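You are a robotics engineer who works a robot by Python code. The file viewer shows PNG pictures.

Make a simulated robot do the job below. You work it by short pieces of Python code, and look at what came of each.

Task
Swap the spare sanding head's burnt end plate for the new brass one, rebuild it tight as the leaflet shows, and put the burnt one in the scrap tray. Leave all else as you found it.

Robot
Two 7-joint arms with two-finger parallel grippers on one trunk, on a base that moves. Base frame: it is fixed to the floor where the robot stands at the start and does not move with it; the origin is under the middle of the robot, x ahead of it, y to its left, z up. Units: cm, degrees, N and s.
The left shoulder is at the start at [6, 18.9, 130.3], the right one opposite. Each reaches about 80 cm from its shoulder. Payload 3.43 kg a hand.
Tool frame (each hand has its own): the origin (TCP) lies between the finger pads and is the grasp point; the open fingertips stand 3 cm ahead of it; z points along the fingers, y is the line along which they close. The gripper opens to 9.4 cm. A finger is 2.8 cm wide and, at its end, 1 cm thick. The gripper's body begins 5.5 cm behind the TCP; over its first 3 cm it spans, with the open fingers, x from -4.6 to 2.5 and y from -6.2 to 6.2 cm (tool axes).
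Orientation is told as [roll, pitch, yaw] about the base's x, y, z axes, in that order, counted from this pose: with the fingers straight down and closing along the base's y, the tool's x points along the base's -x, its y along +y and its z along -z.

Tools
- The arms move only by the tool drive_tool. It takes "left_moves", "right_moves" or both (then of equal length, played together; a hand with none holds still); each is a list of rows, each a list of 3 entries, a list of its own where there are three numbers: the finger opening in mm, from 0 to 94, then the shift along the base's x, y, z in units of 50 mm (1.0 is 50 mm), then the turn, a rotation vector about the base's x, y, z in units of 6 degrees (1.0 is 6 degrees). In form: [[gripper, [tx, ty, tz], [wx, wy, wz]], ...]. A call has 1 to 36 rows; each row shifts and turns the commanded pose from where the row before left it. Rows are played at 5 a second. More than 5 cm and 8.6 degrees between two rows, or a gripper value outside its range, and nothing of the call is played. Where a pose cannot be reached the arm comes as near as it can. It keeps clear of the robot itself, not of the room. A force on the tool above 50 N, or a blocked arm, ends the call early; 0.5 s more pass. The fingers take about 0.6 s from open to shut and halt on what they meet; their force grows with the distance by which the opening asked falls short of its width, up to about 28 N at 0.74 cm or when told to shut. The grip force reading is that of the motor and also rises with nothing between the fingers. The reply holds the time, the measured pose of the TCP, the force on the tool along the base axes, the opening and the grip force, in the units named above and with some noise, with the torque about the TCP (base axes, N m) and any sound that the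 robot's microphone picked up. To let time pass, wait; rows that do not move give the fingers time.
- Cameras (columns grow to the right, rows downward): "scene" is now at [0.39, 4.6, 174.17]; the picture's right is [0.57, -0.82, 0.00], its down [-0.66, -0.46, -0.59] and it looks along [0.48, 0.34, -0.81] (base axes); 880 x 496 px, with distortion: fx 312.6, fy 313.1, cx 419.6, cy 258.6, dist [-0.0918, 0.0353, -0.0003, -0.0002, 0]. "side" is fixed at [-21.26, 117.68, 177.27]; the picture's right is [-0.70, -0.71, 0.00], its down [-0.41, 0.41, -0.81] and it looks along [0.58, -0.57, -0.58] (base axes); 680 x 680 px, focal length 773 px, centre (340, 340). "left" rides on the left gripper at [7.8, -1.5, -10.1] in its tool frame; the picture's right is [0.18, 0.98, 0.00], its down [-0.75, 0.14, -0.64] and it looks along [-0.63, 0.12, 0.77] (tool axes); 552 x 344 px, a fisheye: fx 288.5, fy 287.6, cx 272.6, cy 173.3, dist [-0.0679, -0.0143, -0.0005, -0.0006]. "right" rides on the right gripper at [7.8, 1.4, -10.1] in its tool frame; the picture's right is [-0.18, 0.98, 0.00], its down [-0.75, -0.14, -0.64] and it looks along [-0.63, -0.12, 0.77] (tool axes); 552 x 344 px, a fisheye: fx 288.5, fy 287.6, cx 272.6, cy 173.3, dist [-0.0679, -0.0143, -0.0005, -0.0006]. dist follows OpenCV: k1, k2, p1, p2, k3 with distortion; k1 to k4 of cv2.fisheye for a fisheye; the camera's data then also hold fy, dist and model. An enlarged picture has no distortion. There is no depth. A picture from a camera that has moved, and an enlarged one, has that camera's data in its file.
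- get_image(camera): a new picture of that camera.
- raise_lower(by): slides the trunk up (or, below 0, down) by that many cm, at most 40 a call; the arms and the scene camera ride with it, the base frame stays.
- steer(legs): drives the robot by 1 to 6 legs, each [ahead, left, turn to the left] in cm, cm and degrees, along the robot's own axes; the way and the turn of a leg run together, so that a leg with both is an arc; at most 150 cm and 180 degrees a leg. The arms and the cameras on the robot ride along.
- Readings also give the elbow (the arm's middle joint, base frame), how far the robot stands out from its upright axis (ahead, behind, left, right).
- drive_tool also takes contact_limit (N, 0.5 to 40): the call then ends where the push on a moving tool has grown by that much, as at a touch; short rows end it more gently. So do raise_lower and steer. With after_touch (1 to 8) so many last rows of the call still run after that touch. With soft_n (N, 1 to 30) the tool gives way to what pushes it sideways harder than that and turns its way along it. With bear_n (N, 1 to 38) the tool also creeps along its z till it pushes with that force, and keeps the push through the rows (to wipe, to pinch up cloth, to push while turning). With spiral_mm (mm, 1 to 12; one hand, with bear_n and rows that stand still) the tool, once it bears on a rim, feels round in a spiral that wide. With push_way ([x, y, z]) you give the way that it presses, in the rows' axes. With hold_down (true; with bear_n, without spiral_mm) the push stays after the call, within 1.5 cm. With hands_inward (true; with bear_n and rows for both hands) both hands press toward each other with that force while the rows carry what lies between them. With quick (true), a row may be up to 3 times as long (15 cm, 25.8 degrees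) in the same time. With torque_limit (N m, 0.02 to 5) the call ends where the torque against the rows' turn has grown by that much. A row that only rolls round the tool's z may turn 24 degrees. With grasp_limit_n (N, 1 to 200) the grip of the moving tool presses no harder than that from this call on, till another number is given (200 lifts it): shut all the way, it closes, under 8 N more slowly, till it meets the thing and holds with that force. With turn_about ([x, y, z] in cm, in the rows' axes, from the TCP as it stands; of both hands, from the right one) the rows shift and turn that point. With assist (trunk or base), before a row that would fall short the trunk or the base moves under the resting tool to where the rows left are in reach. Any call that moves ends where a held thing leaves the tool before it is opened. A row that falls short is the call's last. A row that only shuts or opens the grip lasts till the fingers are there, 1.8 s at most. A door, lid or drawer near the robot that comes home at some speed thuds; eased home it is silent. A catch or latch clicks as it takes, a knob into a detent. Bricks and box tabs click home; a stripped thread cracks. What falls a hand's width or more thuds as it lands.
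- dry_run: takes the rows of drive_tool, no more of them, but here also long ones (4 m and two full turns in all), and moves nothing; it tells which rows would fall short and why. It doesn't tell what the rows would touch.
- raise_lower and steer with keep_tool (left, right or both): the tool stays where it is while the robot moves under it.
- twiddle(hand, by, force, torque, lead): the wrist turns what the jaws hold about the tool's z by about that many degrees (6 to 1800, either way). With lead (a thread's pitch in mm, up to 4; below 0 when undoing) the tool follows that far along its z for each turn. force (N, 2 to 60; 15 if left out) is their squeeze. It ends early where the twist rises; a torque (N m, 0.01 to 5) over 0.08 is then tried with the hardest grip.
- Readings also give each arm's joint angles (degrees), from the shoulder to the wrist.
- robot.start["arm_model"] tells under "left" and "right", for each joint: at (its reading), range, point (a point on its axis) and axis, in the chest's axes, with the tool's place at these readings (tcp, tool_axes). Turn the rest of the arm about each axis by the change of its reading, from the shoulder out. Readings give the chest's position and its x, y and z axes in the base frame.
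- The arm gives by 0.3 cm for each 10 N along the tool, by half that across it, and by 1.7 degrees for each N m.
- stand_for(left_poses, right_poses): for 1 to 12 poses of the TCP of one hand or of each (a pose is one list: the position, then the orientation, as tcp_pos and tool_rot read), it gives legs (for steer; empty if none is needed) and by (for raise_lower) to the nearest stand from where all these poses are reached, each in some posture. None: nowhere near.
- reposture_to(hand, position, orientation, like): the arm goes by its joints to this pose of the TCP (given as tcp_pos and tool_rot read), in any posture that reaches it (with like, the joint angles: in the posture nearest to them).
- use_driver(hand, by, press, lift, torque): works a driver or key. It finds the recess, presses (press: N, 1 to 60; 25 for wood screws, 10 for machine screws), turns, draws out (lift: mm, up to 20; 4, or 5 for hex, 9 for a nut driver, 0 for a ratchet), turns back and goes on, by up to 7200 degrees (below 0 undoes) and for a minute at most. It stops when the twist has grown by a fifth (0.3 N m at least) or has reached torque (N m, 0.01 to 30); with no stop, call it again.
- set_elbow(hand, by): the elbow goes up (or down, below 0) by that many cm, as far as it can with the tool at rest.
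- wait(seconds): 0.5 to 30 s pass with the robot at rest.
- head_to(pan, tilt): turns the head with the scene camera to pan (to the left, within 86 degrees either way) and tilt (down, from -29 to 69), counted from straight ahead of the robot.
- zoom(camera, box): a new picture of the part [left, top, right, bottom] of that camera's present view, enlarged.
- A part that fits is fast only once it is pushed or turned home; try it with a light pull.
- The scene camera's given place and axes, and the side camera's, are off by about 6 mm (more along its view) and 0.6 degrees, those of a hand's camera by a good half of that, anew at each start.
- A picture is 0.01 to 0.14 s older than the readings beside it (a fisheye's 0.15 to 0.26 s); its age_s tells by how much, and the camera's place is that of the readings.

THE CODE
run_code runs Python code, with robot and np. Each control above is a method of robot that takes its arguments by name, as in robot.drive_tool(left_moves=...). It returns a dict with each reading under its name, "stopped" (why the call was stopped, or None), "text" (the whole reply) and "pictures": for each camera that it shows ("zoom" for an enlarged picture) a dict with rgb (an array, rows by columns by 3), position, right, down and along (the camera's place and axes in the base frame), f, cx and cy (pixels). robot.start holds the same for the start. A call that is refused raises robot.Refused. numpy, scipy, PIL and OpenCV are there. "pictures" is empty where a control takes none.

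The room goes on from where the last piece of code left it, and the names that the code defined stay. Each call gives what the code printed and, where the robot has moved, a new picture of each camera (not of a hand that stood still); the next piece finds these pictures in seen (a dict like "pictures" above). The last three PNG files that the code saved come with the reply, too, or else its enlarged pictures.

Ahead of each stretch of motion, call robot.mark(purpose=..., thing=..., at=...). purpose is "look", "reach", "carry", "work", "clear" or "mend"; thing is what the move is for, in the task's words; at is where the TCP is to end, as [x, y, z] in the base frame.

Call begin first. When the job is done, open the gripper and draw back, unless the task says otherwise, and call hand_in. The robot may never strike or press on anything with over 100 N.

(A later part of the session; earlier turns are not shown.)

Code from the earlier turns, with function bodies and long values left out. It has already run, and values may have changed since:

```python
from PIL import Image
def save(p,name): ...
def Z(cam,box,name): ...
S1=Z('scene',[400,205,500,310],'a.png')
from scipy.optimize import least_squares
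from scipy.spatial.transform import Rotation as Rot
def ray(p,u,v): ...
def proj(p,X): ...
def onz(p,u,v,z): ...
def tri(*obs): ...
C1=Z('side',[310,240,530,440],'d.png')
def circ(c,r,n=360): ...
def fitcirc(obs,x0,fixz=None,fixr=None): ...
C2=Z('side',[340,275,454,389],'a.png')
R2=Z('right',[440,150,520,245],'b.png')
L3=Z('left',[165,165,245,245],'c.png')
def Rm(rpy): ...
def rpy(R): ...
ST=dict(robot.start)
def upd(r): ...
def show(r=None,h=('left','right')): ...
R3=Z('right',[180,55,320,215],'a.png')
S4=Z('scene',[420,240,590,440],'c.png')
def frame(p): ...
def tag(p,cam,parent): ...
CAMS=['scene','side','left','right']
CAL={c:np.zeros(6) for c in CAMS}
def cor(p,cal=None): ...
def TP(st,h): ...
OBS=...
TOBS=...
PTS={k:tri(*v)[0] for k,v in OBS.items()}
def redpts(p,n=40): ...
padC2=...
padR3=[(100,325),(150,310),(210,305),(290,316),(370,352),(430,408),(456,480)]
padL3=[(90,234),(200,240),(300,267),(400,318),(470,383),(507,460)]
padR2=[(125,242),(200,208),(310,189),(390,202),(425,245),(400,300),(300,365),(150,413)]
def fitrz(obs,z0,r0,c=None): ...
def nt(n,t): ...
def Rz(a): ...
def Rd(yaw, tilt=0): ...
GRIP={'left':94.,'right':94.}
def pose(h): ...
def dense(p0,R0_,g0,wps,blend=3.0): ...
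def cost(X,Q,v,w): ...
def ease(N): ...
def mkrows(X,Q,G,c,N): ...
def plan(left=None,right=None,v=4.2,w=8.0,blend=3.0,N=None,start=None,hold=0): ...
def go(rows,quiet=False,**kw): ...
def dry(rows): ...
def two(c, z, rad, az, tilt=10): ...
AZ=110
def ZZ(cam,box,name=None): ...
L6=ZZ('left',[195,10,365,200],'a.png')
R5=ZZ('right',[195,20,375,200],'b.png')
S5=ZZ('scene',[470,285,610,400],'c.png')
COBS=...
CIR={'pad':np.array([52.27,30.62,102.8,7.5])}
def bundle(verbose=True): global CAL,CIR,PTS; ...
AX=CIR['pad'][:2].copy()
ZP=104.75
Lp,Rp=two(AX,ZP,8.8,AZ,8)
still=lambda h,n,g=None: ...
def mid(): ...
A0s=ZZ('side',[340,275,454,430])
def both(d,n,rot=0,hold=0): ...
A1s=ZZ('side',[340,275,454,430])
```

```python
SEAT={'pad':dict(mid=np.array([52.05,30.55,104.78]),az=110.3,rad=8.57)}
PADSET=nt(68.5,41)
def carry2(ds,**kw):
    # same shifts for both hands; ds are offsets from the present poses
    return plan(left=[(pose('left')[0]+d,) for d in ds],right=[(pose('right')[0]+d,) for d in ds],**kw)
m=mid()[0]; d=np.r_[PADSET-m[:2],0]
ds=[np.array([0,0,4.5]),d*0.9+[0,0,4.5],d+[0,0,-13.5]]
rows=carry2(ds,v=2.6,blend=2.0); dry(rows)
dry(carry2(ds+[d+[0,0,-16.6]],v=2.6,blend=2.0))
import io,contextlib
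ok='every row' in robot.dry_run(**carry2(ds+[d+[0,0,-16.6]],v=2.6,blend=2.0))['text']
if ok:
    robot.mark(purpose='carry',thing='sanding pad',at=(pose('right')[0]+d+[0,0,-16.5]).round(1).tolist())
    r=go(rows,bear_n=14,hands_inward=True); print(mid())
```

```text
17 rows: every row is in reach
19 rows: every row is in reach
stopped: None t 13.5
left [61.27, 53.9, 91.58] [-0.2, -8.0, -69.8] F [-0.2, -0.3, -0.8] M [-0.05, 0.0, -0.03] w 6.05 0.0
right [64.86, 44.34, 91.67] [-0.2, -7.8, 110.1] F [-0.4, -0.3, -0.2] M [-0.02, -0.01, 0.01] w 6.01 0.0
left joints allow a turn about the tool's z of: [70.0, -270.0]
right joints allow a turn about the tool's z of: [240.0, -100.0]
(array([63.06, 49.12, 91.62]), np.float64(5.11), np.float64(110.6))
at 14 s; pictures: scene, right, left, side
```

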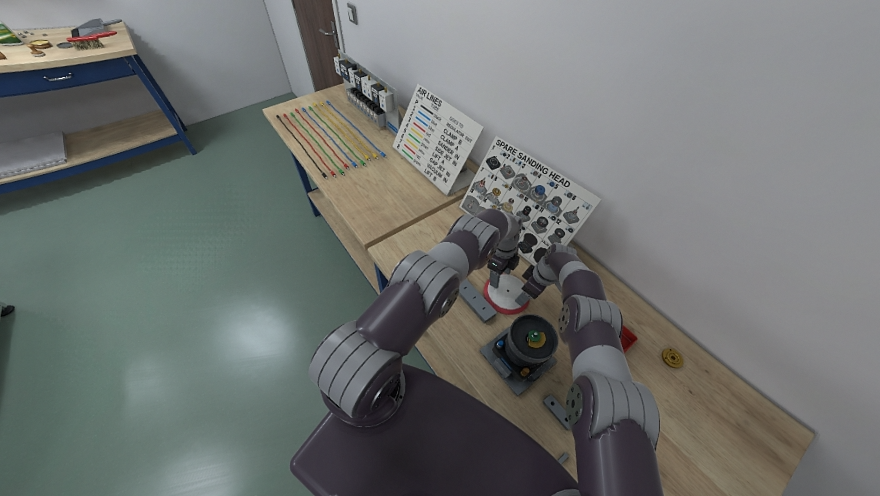

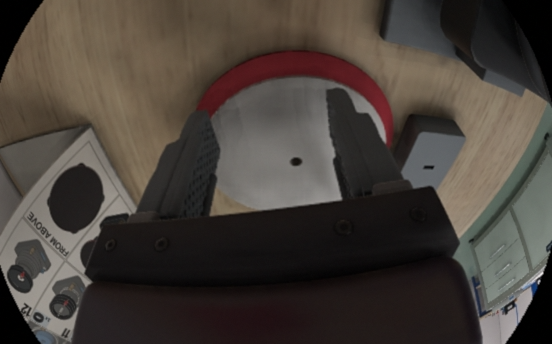

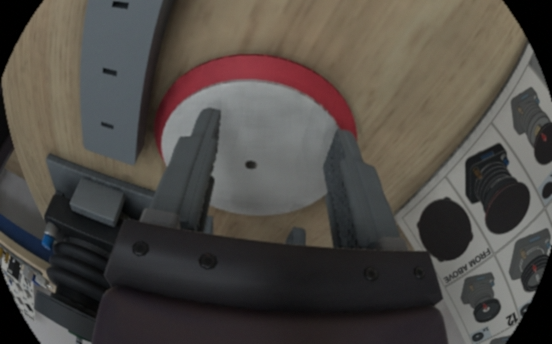

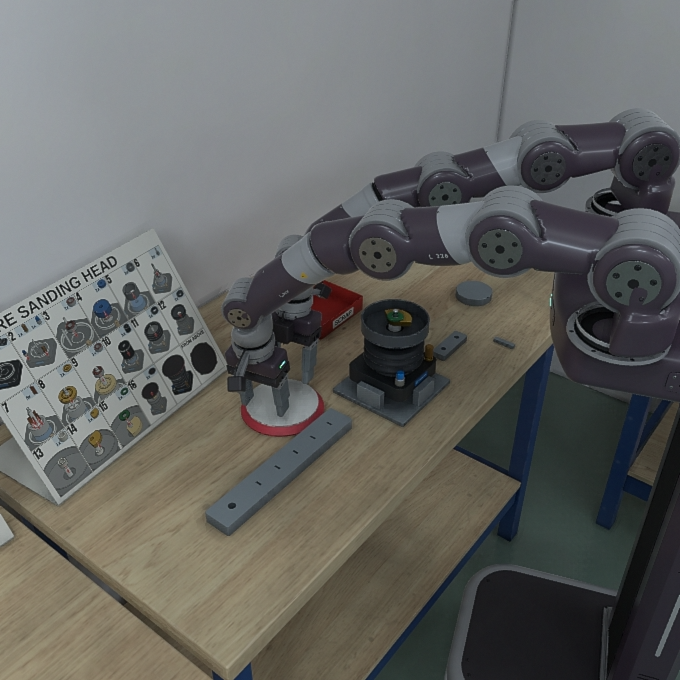

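```python
print(r['text'])
C4=ZZ('side',[226,340,340,454],'a.png')
L7=ZZ('left',[140,40,375,225],'b.png')
R6=ZZ('right',[180,35,410,220],'c.png')
ST3=dict(ST)
```

```text
clock: 13.5
left_tcp_pos: [61.27, 53.9, 91.58]
left_tool_rot: [-0.2, -8.0, -69.8]
left_ft_force: [-0.2, -0.3, -0.8]
left_moment: [-0.05, 0.0, -0.03]
left_grip_width: 6.05
left_finger_force: 0.0
left_joint angles: [-2.5, 85.4, 6.9, 39.2, 10.5, 49.6, -101.4]
left_elbow: [39.62, 46.89, 127.55]
right_tcp_pos: [64.86, 44.34, 91.67]
right_tool_rot: [-0.2, -7.8, 110.1]
right_ft_force: [-0.4, -0.3, -0.2]
right_moment: [-0.02, -0.01, 0.01]
right_grip_width: 6.01
right_finger_force: 0.0
right_joint angles: [-20.8, 93.1, 1.0, 30.7, 8.6, 51.4, -67.3]
right_elbow: [49.31, 23.4, 124.71]
left joints allow a turn about the tool's z of: [70.0, -270.0]
right joints allow a turn about the tool's z of: [240.0, -100.0]
trunk travel left (down, up): [-87.5, 11.5]
robot x, y, heading: [14.46, 14.48, 27.4]
stands out: [65.2, 25.8, 26.3, 27.3]
chest position: [14.66, 14.51, 130.17]
chest axes: [[0.8893, 0.4573, -0.003], [-0.4573, 0.8893, -0.0005], [0.0024, 0.0018, 1.0]]
head pan, tilt: [35.0, 53.9]
at 14 s; pictures: a.png, b.png, c.png
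```

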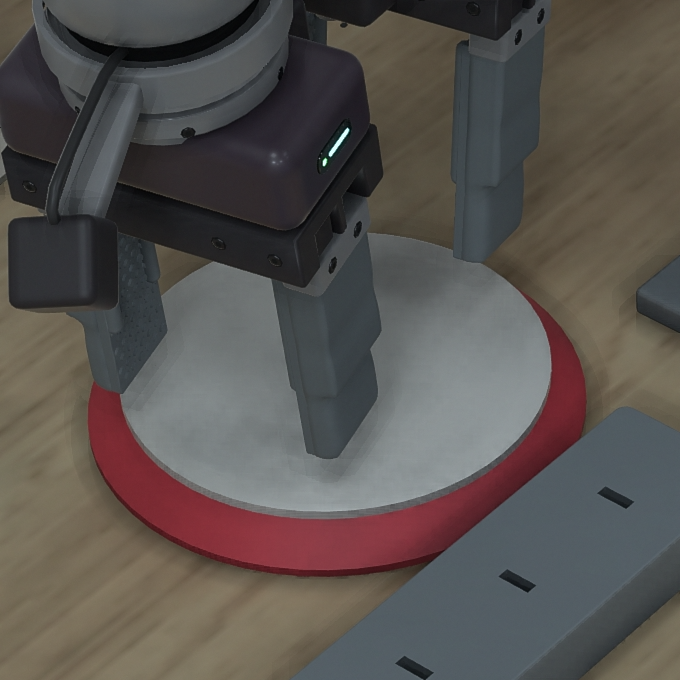

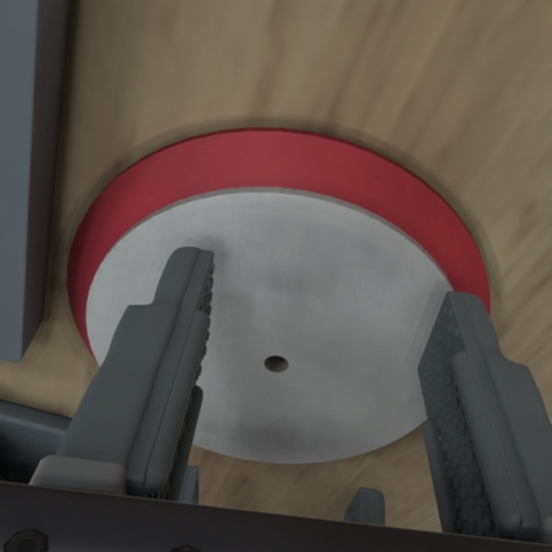

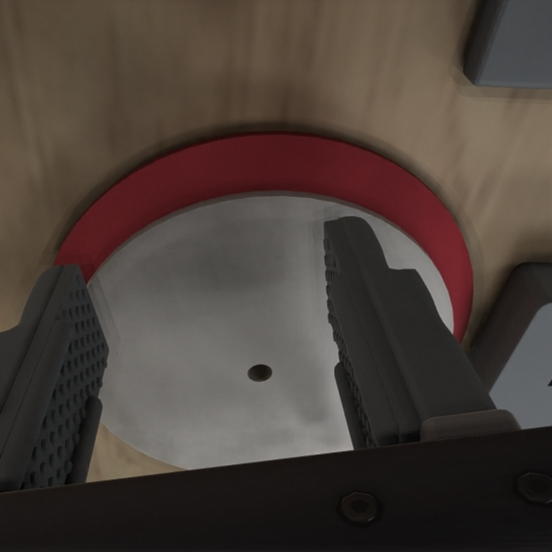

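```python
C5=ZZ('side',[345,280,445,380],'a.png')
S6=ZZ('scene',[490,305,580,385],'b.png')
S7=ZZ('scene',[460,255,550,330],'c.png')
```

```text
at 14 s; pictures: a.png, b.png, c.png
```

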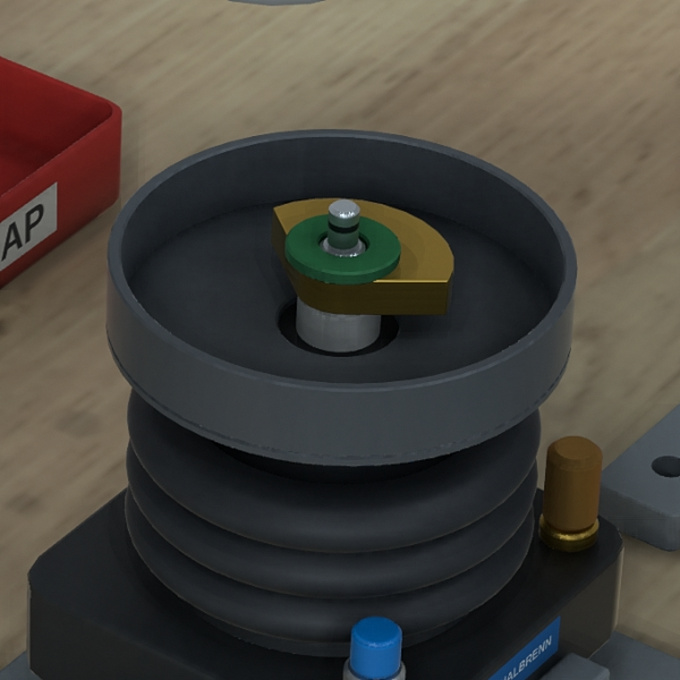

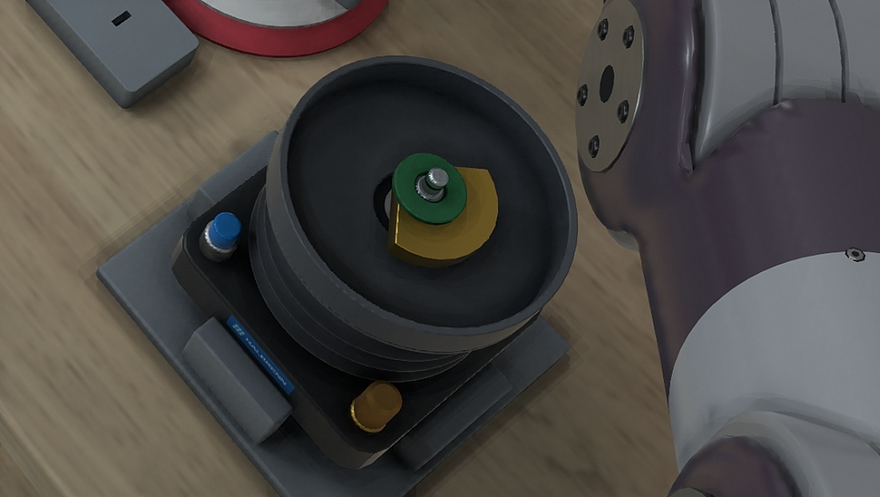

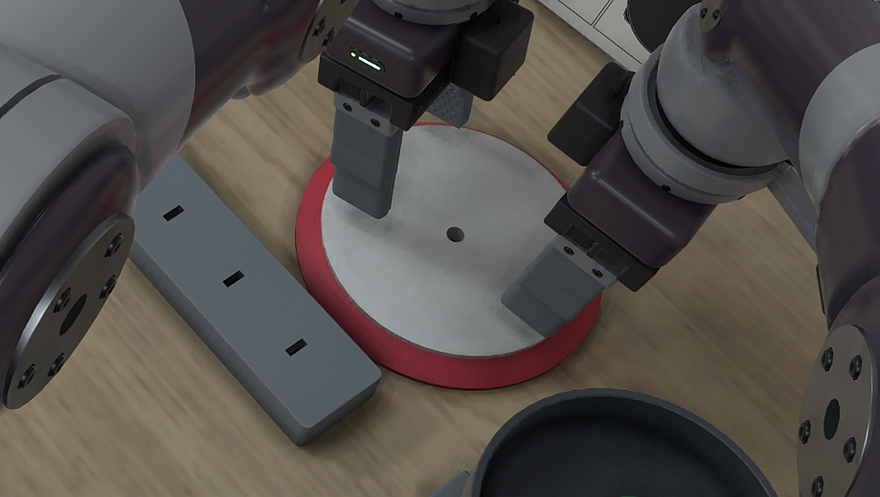

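```python
OBS['s1']+=[(S7,296,347),(S6,121.5,18.5),(C4,615.5,497)]; OBS['s2']+=[(S7,233.5,279),(C4,517,580)]; OBS['s3']+=[(S7,173,213)]
OBS['padhole']=[(L7,276,363.5),(R6,260,373),(S7,455.5,234)]
OBS['tip']=[(C5,344,206),(S6,438.5,177)]
OBS['blue']+=[(S6,227,223),(C5,376,630)]; OBS['brass']+=[(S6,386,398),(C5,574,448)]; OBS['cornerL']+=[(S6,97,271)]; OBS['cornerBR']+=[(S6,569,349)]
OBS['blue']=[o for o in OBS['blue'] if o[0] is not S4]; OBS['brass']=[o for o in OBS['brass'] if o[0] is not S4]
COBS['back']=[(C4,[(120,400),(150,460),(230,502),(330,512),(440,490),(520,432),(551,365),(525,292),(420,241),(190,272)]),
 (L7,[(87,315),(110,253),(170,208),(260,192),(350,208),(430,258),(400,440),(310,463),(230,457)]),
 (R6,[(100,272),(170,217),(270,196),(370,215),(430,262),(454,320),(130,447),(180,467)]),
 (S7,[(322,225),(345,290),(400,336),(480,356),(535,345),(430,125),(500,143),(555,182)])]
CIR['back']=np.array([61.5,49.5,87,6.3])
COBS['shroud']=[(C5,[(108,255),(140,190),(230,143),(340,129),(460,148),(540,192),(576,262),(540,335),(450,379),(340,391),(230,373),(140,320)]),
 (S6,[(281,160),(305,95),(370,58),(450,68),(530,120),(572,190),(572,260),(530,322),(450,341),(370,310),(305,245)])]
CIR['shroud']=np.array([52.2,30.5,101,6.])
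s=bundle(2)
PC=CIR['back'][:2]
print('red outer',fitrz([(C4,[(89,425),(120,500),(200,550),(320,570),(430,552),(585,400),(560,320)]),(L7,[(69,280),(100,205),(180,148),(270,131),(380,158),(460,222),(490,285)]),(R6,[(60,255),(130,180),(260,134),(380,160),(450,215),(472,280)]),(S7,[(297,240),(320,310),(400,370),(480,386),(570,355),(600,300)])],85.3,7.5,PC))
print('red inner',fitrz([(C4,[(150,467),(230,509),(330,519),(440,497),(520,440)]),(L7,[(110,248),(170,203),(260,187),(350,203),(430,253)]),(R6,[(100,268),(170,212),(270,190),(370,210)])],86.5,6.3,PC))
```

```text
rms 0.6327654718632586 [(('prior', 'left'), np.float64(-3.7)), (('cornerL', 1, 'side'), np.float64(3.1)), (('cornerBR', 1, 'scene'), np.float64(2.6)), (('prior', 'left'), np.float64(-2.4)), (('s1', 5, 'left'), np.float64(-2.2)), (('brass', 3, 'scene'), np.float64(1.9))]
scene [ 0.01 -0.06 -0.42 -0.18  0.5   0.1 ] [0.25 0.24 0.14 0.14 0.15 0.09]
side [0.07 0.4  0.43 0.13 0.23 0.25] [0.26 0.28 0.23 0.14 0.11 0.1 ]
left [ 0.19 -0.55 -0.25 -0.35 -0.84  0.06] [0.09 0.11 0.12 0.11 0.12 0.1 ]
right [ 0.03  0.32 -0.08 -0.22  0.02 -0.21] [0.08 0.12 0.11 0.17 0.11 0.07]
blue [46.94 34.71 93.72] [0.07 0.05 0.12]
brass [48.14 25.34 94.11] [0.08 0.07 0.13]
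cornerL [43.31 37.45 85.66] [0.07 0.06 0.16]
cornerR [45.34 21.75 85.76] [0.07 0.06 0.14]
s1 [51.6  47.64 87.17] [0.08 0.06 0.14]
s2 [51.04 52.09 87.19] [0.08 0.07 0.14]
s3 [50.46 56.56 87.19] [0.09 0.08 0.15]
s4 [49.9  61.03 87.18] [0.1  0.1  0.16]
s5 [49.29 65.54 87.21] [0.1  0.09 0.16]
hole [48.5  71.49 87.3 ] [0.14 0.1  0.21]
h1 [52.08 15.45 86.41] [0.11 0.09 0.18]
h2 [52.63 10.52 86.5 ] [0.14 0.14 0.22]
plate [92.95  6.86 85.95] [0.27 0.22 0.29]
cornerBL [59.   39.4  85.73] [0.19 0.15 0.3 ]
cornerBR [61.06 23.64 85.7 ] [0.09 0.09 0.26]
padhole [62.3  49.12 86.84] [0.08 0.08 0.13]
tip [ 52.22  30.51 102.37] [0.1  0.08 0.14]
pad [ 52.27  30.57 103.08   7.49] [0.06 0.06 0.11 0.03]
back [62.31 49.11 86.66  6.55] [0.07 0.07 0.13 0.03]
shroud [ 52.2   30.48 100.85   6.09] [0.1  0.09 0.13 0.04]
red outer (array([85.31,  7.53]), 0.092)
red inner (array([86.22,  6.47]), 0.075)
at 14 s; pictures: none, as the robot has not moved
```

```python
PC=CIR['back'][:2].copy(); AZ=105
Lp,Rp=two(PC,88.75,8.6,AZ,0)
robot.mark(purpose='mend',thing='sanding pad',at=Rp[0].round(1).tolist())
rows=plan(left=[(Lp[0]+[0,0,2.6],Lp[1],70),(Lp[0],)],right=[(Rp[0]+[0,0,2.6],Rp[1],70),(Rp[0],)],v=1.6,blend=1.0)
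t=robot.dry_run(**rows)['text']; print(t)
L2_,R2_=two(PC,87.9,8.5,AZ,0)
print(robot.dry_run(**plan(left=[L2_],right=[R2_]))['text'])
if 'every row' in t: r=go(rows,contact_limit=6); print(mid(),ST['left_joint angles'],ST['right_joint angles'],ST['chest position'])
```

```text
every row is in reach
every row is in reach
stopped: None t 17.0
left [60.13, 57.4, 88.74] [0.1, 0.0, -74.8] F [0.5, 0.0, -1.0] M [0.0, 0.0, -0.01] w 7.06 0.1
right [64.55, 40.67, 88.84] [0.1, -0.2, 105.1] F [-0.2, 0.3, 0.9] M [-0.04, -0.01, 0.01] w 7.02 0.1
left joints allow a turn about the tool's z of: [70.0, -270.0]
right joints allow a turn about the tool's z of: [230.0, -110.0]
(array([62.34, 49.04, 88.79]), np.float64(8.65), np.float64(104.8)) [-1.7, 93.2, 3.8, 32.7, -0.1, 50.1, -100.3] [-20.8, 92.1, 4.2, 34.3, 0.1, 49.1, -57.0] [14.64, 14.5, 130.17]
at 17 s; pictures: scene, right, left, side
```

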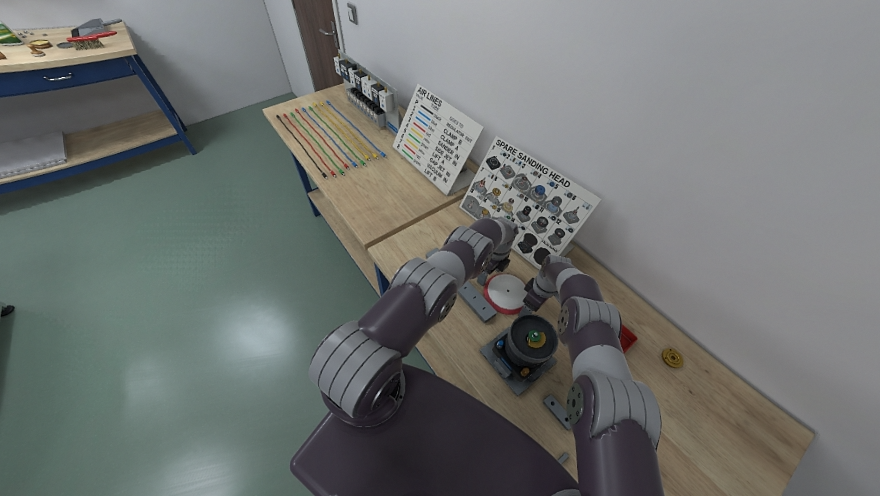

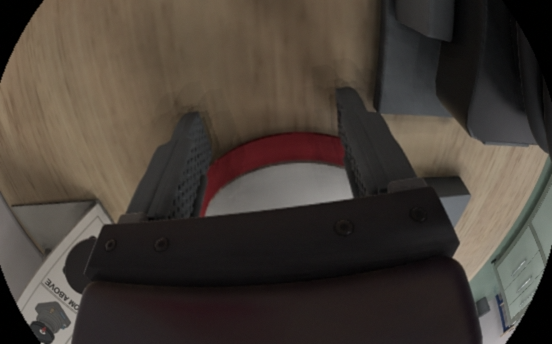

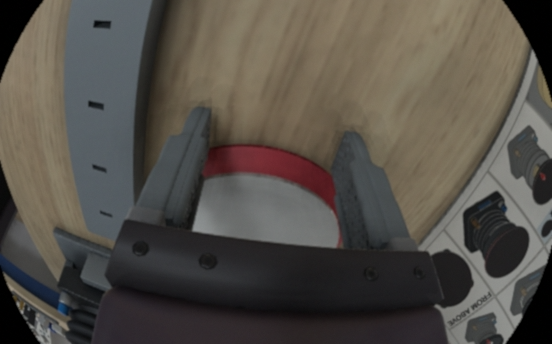

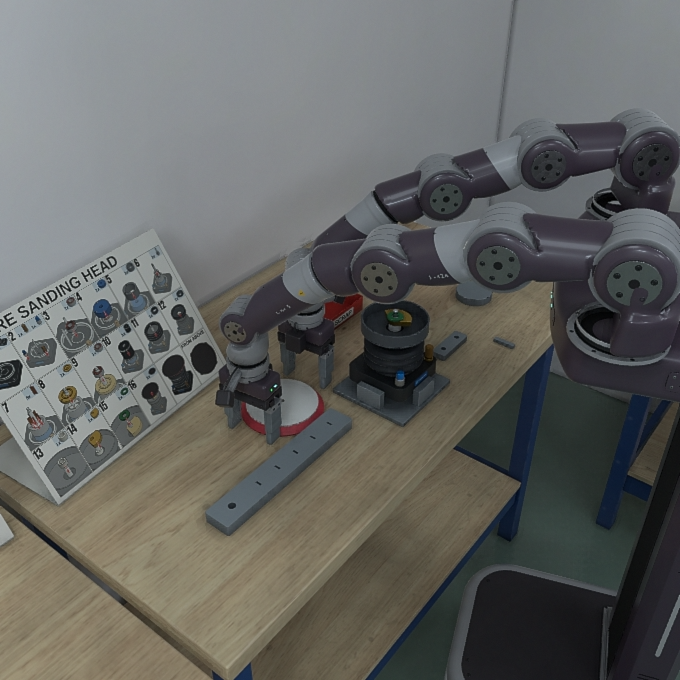

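```python
Lp,Rp=two(PC,87.85,8.4,AZ,0)
def lin(h,p,R=None,n=4,g=None,hold=0):
    p0,R0_=pose(h); d=(np.array(p)-p0)/5/n
    w=np.zeros(3) if R is None else np.degrees(Rot.from_matrix(R@R0_.T).as_rotvec())/6/n
    g=GRIP[h] if g is None else g
    return [[g,d.tolist(),w.tolist()] for _ in range(n)]+still(h,hold,g)
r=go(dict(left_moves=lin('left',Lp[0],None,7),right_moves=lin('right',Rp[0],None,7)),contact_limit=3.5); print(mid())
ZZ('side',[220,375,300,455],'a.png');ZZ('side',[270,335,350,415],'b.png');ZZ('left',[160,90,260,190],'c.png')
```

```text
stopped: stopped in row 7 (right hand): the force on the tool changed by as much as was asked; the commanded pose now lies on the row's line, as far along as the tool got t 19.2
left [60.18, 57.35, 87.96] [0.0, 0.0, -74.8] F [0.1, -1.0, 1.4] M [0.01, 0.05, 0.0] w 7.03 0.1
right [64.5, 40.93, 88.01] [0.1, -0.1, 105.1] F [0.5, 1.0, 0.8] M [-0.03, -0.02, -0.02] w 7.02 0.0
left joints allow a turn about the tool's z of: [70.0, -270.0]
right joints allow a turn about the tool's z of: [230.0, -110.0]
stopped in row 7 (right hand): the force on the tool changed by as much as was asked; the commanded pose now lies on the row's line, as far along as the tool got
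(array([62.34, 49.14, 87.98]), np.float64(8.49), np.float64(104.7))
at 19 s; pictures: scene, right, left, side, a.png, b.png, c.png
```

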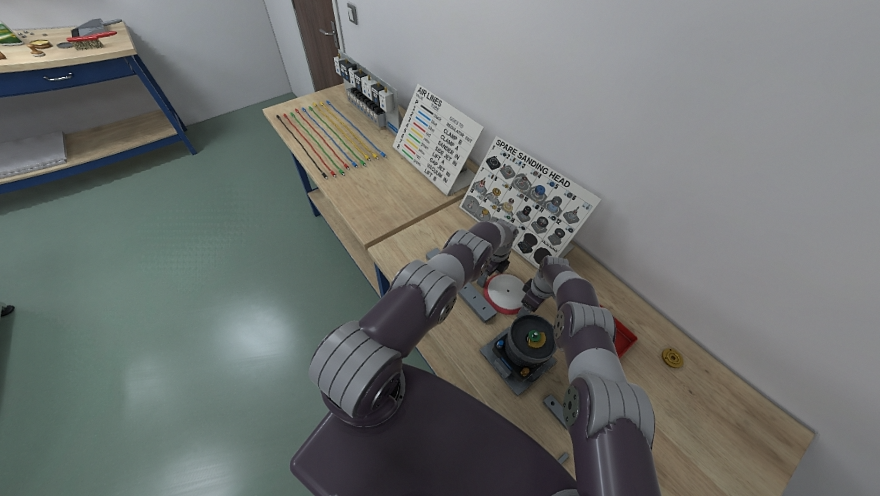

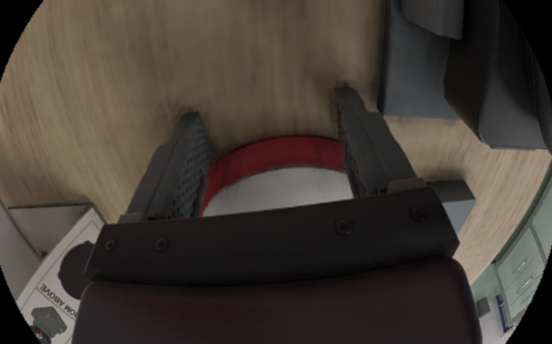

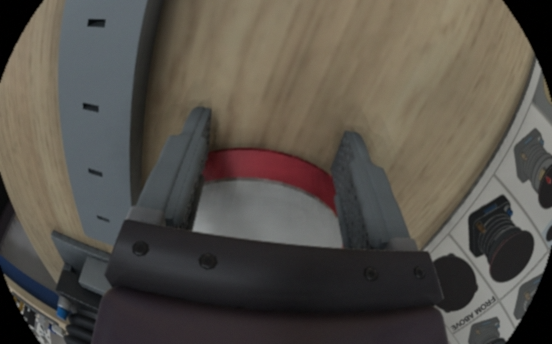

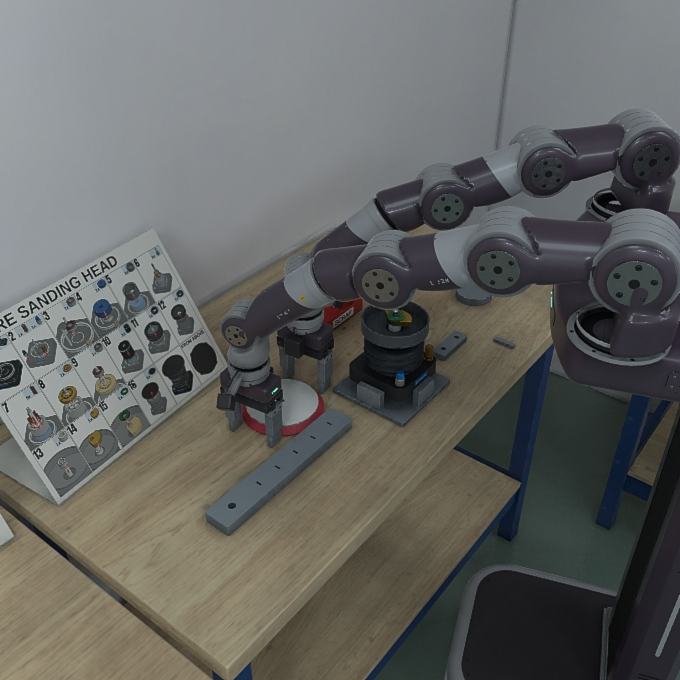

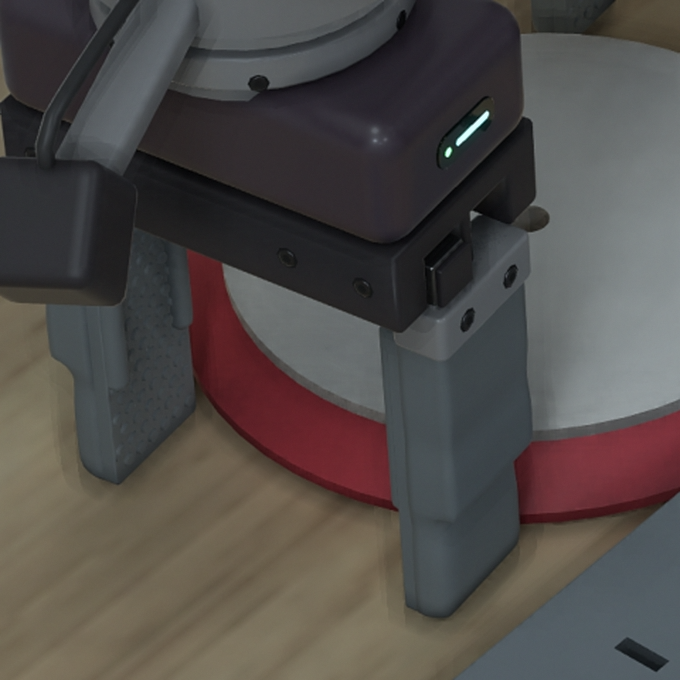

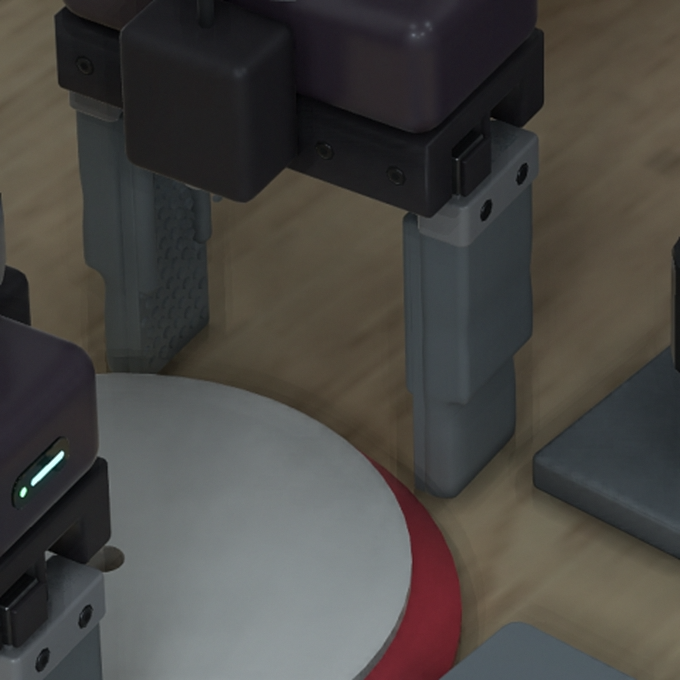

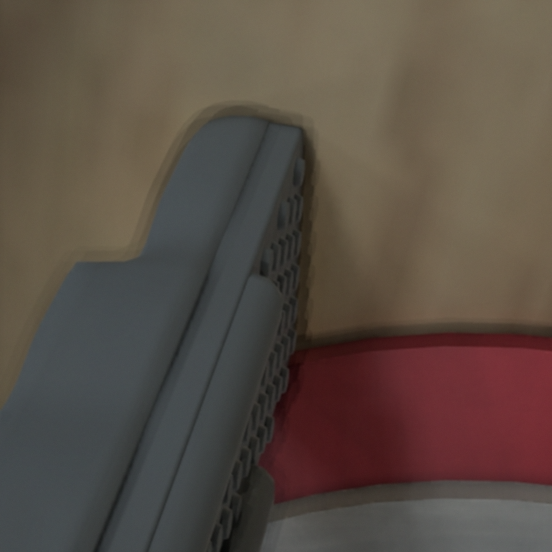

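```python
ZT=85.0
r=go(dict(left_moves=still('left',5),right_moves=still('right',5)),bear_n=10,hands_inward=True); print(mid())
if mid()[1]>7.75:
    r=go(both([0,0,.6],3,hold=2),bear_n=10,hands_inward=True); print(mid())
ZZ('side',[226,350,340,464],'a.png');ZZ('left',[190,100,370,250],'b.png');ZZ('right',[180,90,370,230],'c.png')
```

```text
stopped: None t 20.4
left [60.27, 57.02, 87.97] [0.1, 0.5, -75.4] F [-2.5, 9.2, 1.4] M [0.2, 0.09, -0.33] w 7.06 0.3
right [64.4, 41.43, 88.01] [0.0, 0.5, 105.3] F [2.2, -11.2, 5.1] M [-0.23, -0.14, 0.18] w 6.97 0.1
left joints allow a turn about the tool's z of: [70.0, -270.0]
right joints allow a turn about the tool's z of: [220.0, -110.0]
(array([62.34, 49.22, 87.99]), np.float64(8.06), np.float64(104.8))
stopped: None t 21.6
left [60.3, 56.95, 88.59] [0.1, 0.5, -75.4] F [-2.4, 8.2, 0.1] M [0.25, 0.04, -0.33] w 7.06 0.0
right [64.32, 41.29, 88.37] [0.2, 0.5, 105.5] F [2.0, -10.1, -0.9] M [-0.27, -0.1, 0.32] w 7.03 0.0
left joints allow a turn about the tool's z of: [70.0, -270.0]
right joints allow a turn about the tool's z of: [220.0, -110.0]
(array([62.31, 49.12, 88.48]), np.float64(8.08), np.float64(104.4))
at 22 s; pictures: scene, right, left, side, a.png, b.png, c.png
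```

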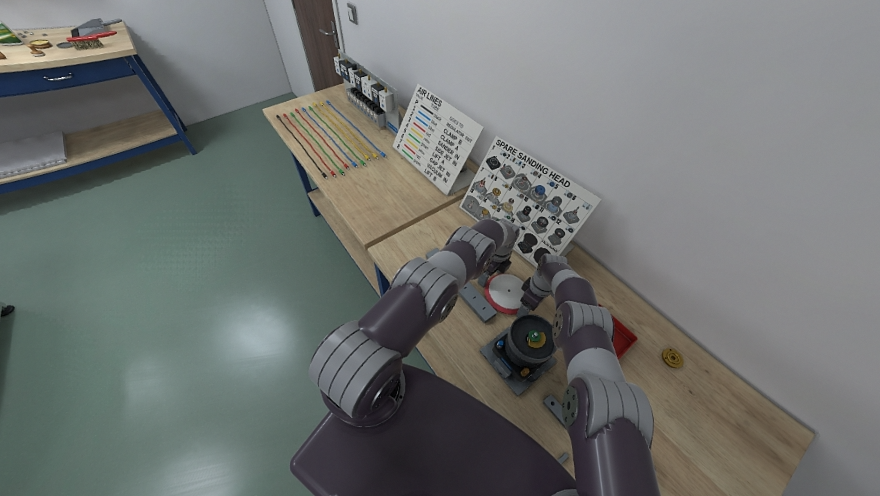

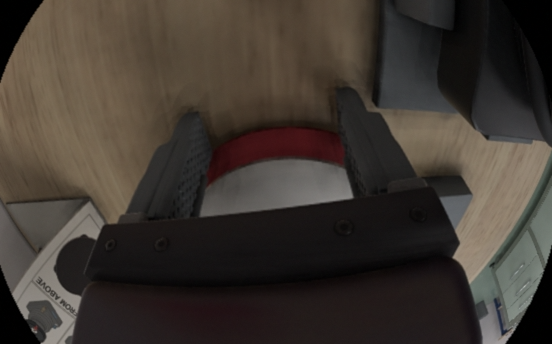

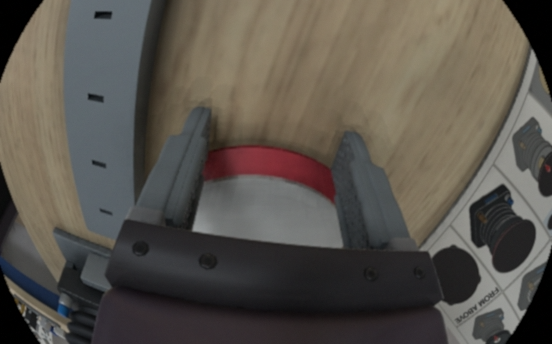

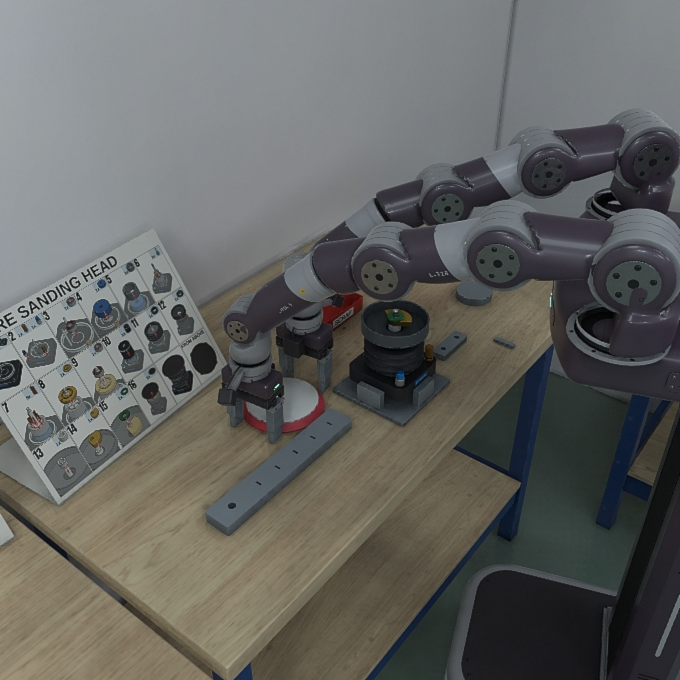

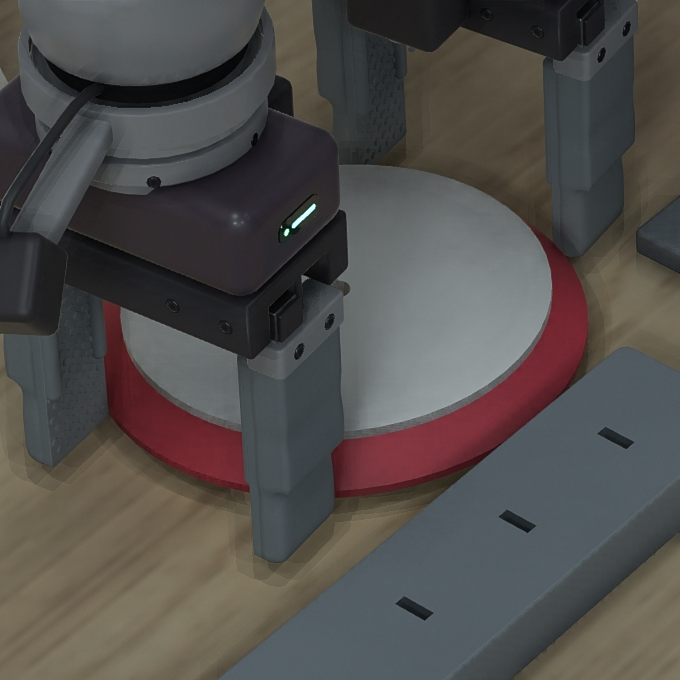

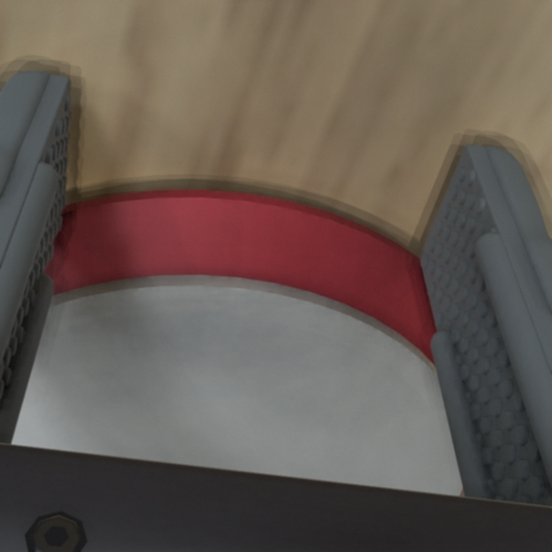

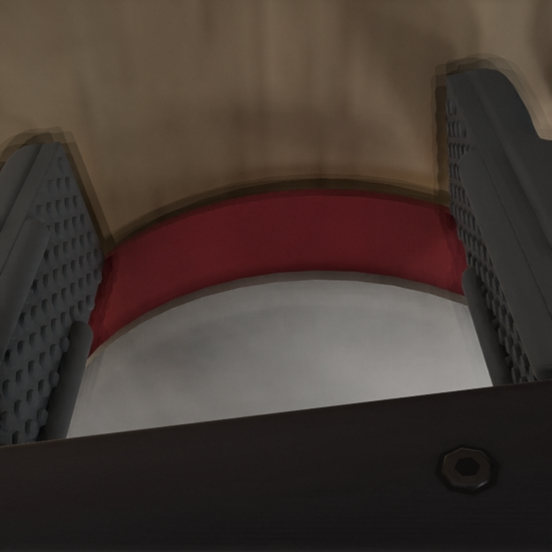

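```python
Ca=ZZ('side',[226,350,340,464]);La=ZZ('left',[190,100,370,250]);Ra=ZZ('right',[180,90,370,230]);Sa=ZZ('scene',[460,255,550,330],'a.png')
def fitdisc(obs,x0,r):
    # x: centre xyz, slopes dz/dx, dz/dy
    def res(x):
        n=np.array([-x[3],-x[4],1]); n/=np.linalg.norm(n); out=[]
        for p,pts in obs:
            q=cor(p)
            for u,v in pts:
                o,d=ray(q,u,v); X=o+d*((x[:3]-o)@n)/(d@n); out.append(np.linalg.norm(X-x[:3])-r)
        return np.array(out)
    s=least_squares(res,list(x0)+[0,0]); return s.x[:3].round(2),np.degrees(s.x[3:]).round(1),round(float(np.sqrt(np.mean(s.fun**2))),3)
print(fitdisc([(Ca,[(122,330),(150,380),(220,421),(360,431),(450,408),(520,356),(551,290),(530,226),(450,178),(370,166)]),(La,[(60,301),(130,287),(200,285),(300,303),(380,343),(425,378)]),(Ra,[(100,357),(170,314),(250,288),(330,279),(400,285),(460,302)])],[62.3,49.1,87],6.55))
print(fitdisc(COBS['back'],[62.3,49.1,87],6.55))
```

```text
(array([62.3 , 48.91, 87.04]), array([-1.9,  0.3]), 0.072)
(array([62.31, 49.11, 86.66]), array([ 0. , -0.1]), 0.09)
at 22 s; pictures: a.png
```

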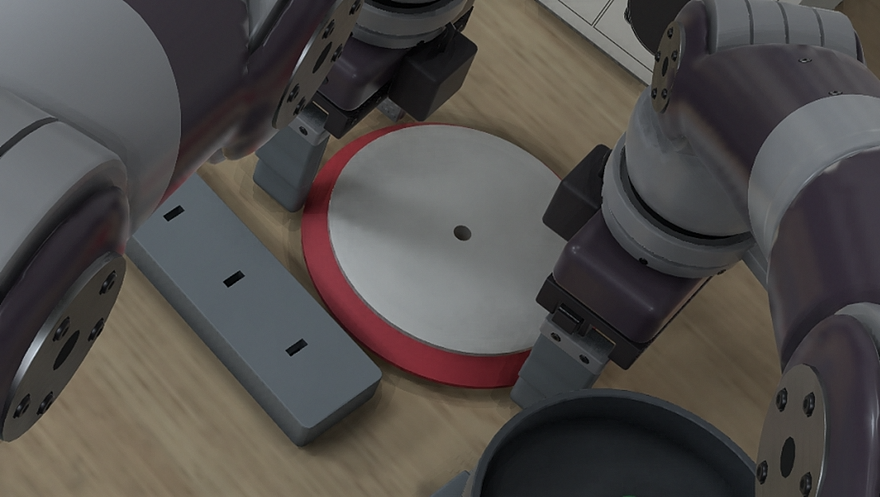

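```python
def rows2(dl,dr,yl=0,yr=0,n=2,hold=2):
    f=lambda h,d,y:[[GRIP[h],(np.array(d,float)/5/n).tolist(),[0,0,y/6/n]] for _ in range(n)]+still(h,hold)
    return dict(left_moves=f('left',dl,yl),right_moves=f('right',dr,yr))
r=go(rows2([0,0,87.95-pose('left')[0][2]],[0,0,87.98-pose('right')[0][2]],n=2,hold=0),bear_n=10,hands_inward=True); print(mid())
r=go(rows2([0,0,0],[0,0,0],-1.0,1.0,n=2,hold=3),bear_n=14,hands_inward=True); print(mid())
```

```text
stopped: None t 22.5
left [60.24, 56.97, 87.88] [0.0, 0.5, -75.5] F [-4.2, 10.0, 2.1] M [0.27, 0.15, -0.41] w 7.07 0.8
right [64.3, 41.42, 88.06] [0.2, 0.6, 105.5] F [3.7, -10.4, -1.2] M [-0.32, -0.08, 0.31] w 7.03 0.2
left joints allow a turn about the tool's z of: [70.0, -270.0]
right joints allow a turn about the tool's z of: [220.0, -110.0]
(array([62.27, 49.2 , 87.97]), np.float64(8.04), np.float64(104.6))
stopped: None t 23.8
left [60.28, 56.96, 87.89] [0.1, 0.7, -76.0] F [-2.6, 14.3, 0.5] M [0.39, 0.1, -0.09] w 7.07 0.9
right [64.35, 41.47, 88.06] [0.3, 0.6, 105.8] F [2.9, -13.1, 0.4] M [-0.38, -0.09, -0.03] w 7.04 0.9
left joints allow a turn about the tool's z of: [70.0, -270.0]
right joints allow a turn about the tool's z of: [230.0, -110.0]
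(array([62.32, 49.22, 87.98]), np.float64(8.01), np.float64(104.7))
at 24 s; pictures: scene, right, left, side
```

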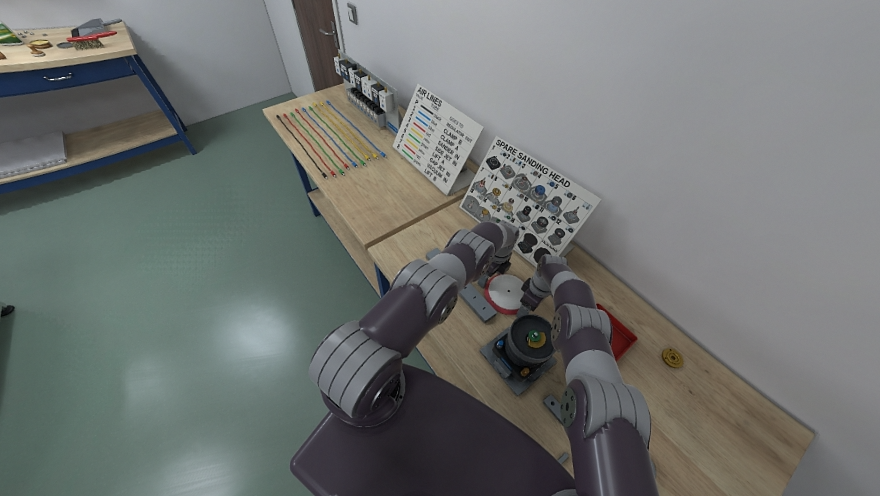

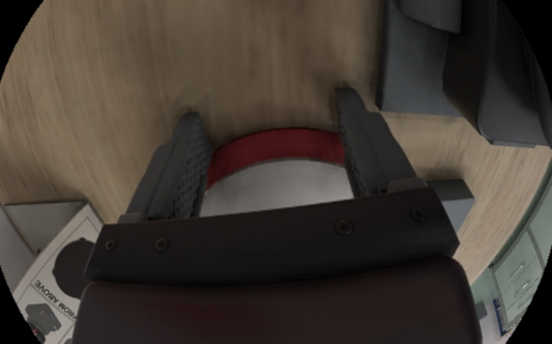

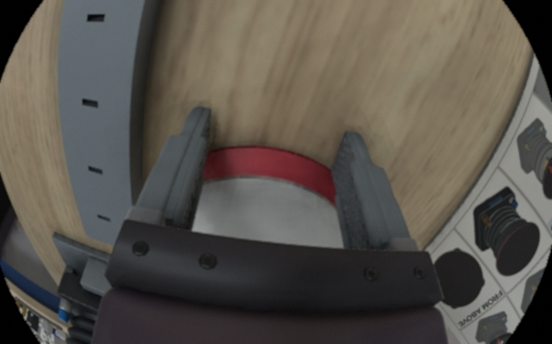

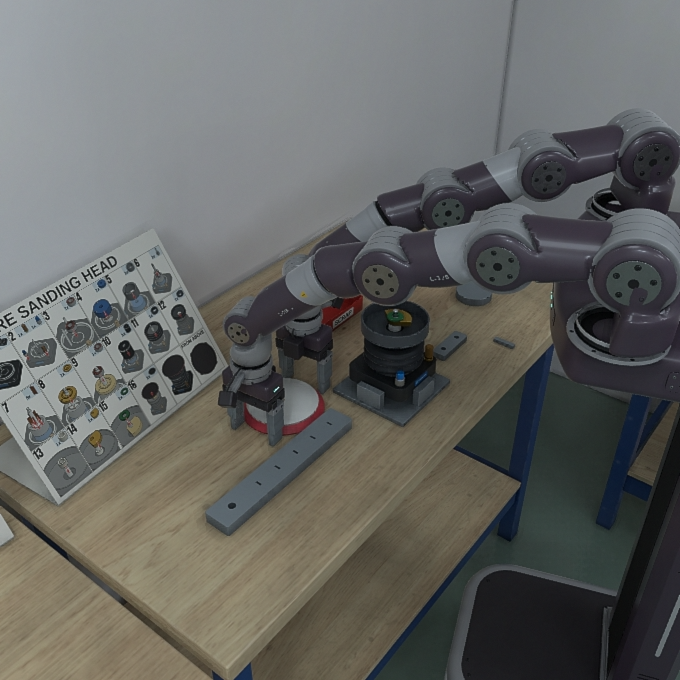

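```python
r=go(rows2([0,0,2.7],[0,0,2.6],n=7,hold=2),bear_n=14,hands_inward=True); print(mid())
ZZ('side',[226,340,340,454],'a.png');ZZ('left',[190,100,370,250],'b.png');ZZ('right',[180,90,370,230],'c.png')
```

```text
stopped: None t 25.8
left [60.24, 56.91, 90.59] [0.0, 0.7, -76.0] F [-3.5, 12.6, -0.7] M [0.4, 0.1, -0.14] w 7.08 1.2
right [64.33, 41.38, 90.53] [0.4, 0.6, 105.8] F [4.0, -13.3, -0.9] M [-0.41, -0.1, -0.05] w 7.07 0.6
left joints allow a turn about the tool's z of: [70.0, -270.0]
right joints allow a turn about the tool's z of: [230.0, -110.0]
(array([62.28, 49.14, 90.56]), np.float64(8.03), np.float64(104.8))
at 26 s; pictures: scene, right, left, side, a.png, b.png, c.png
```

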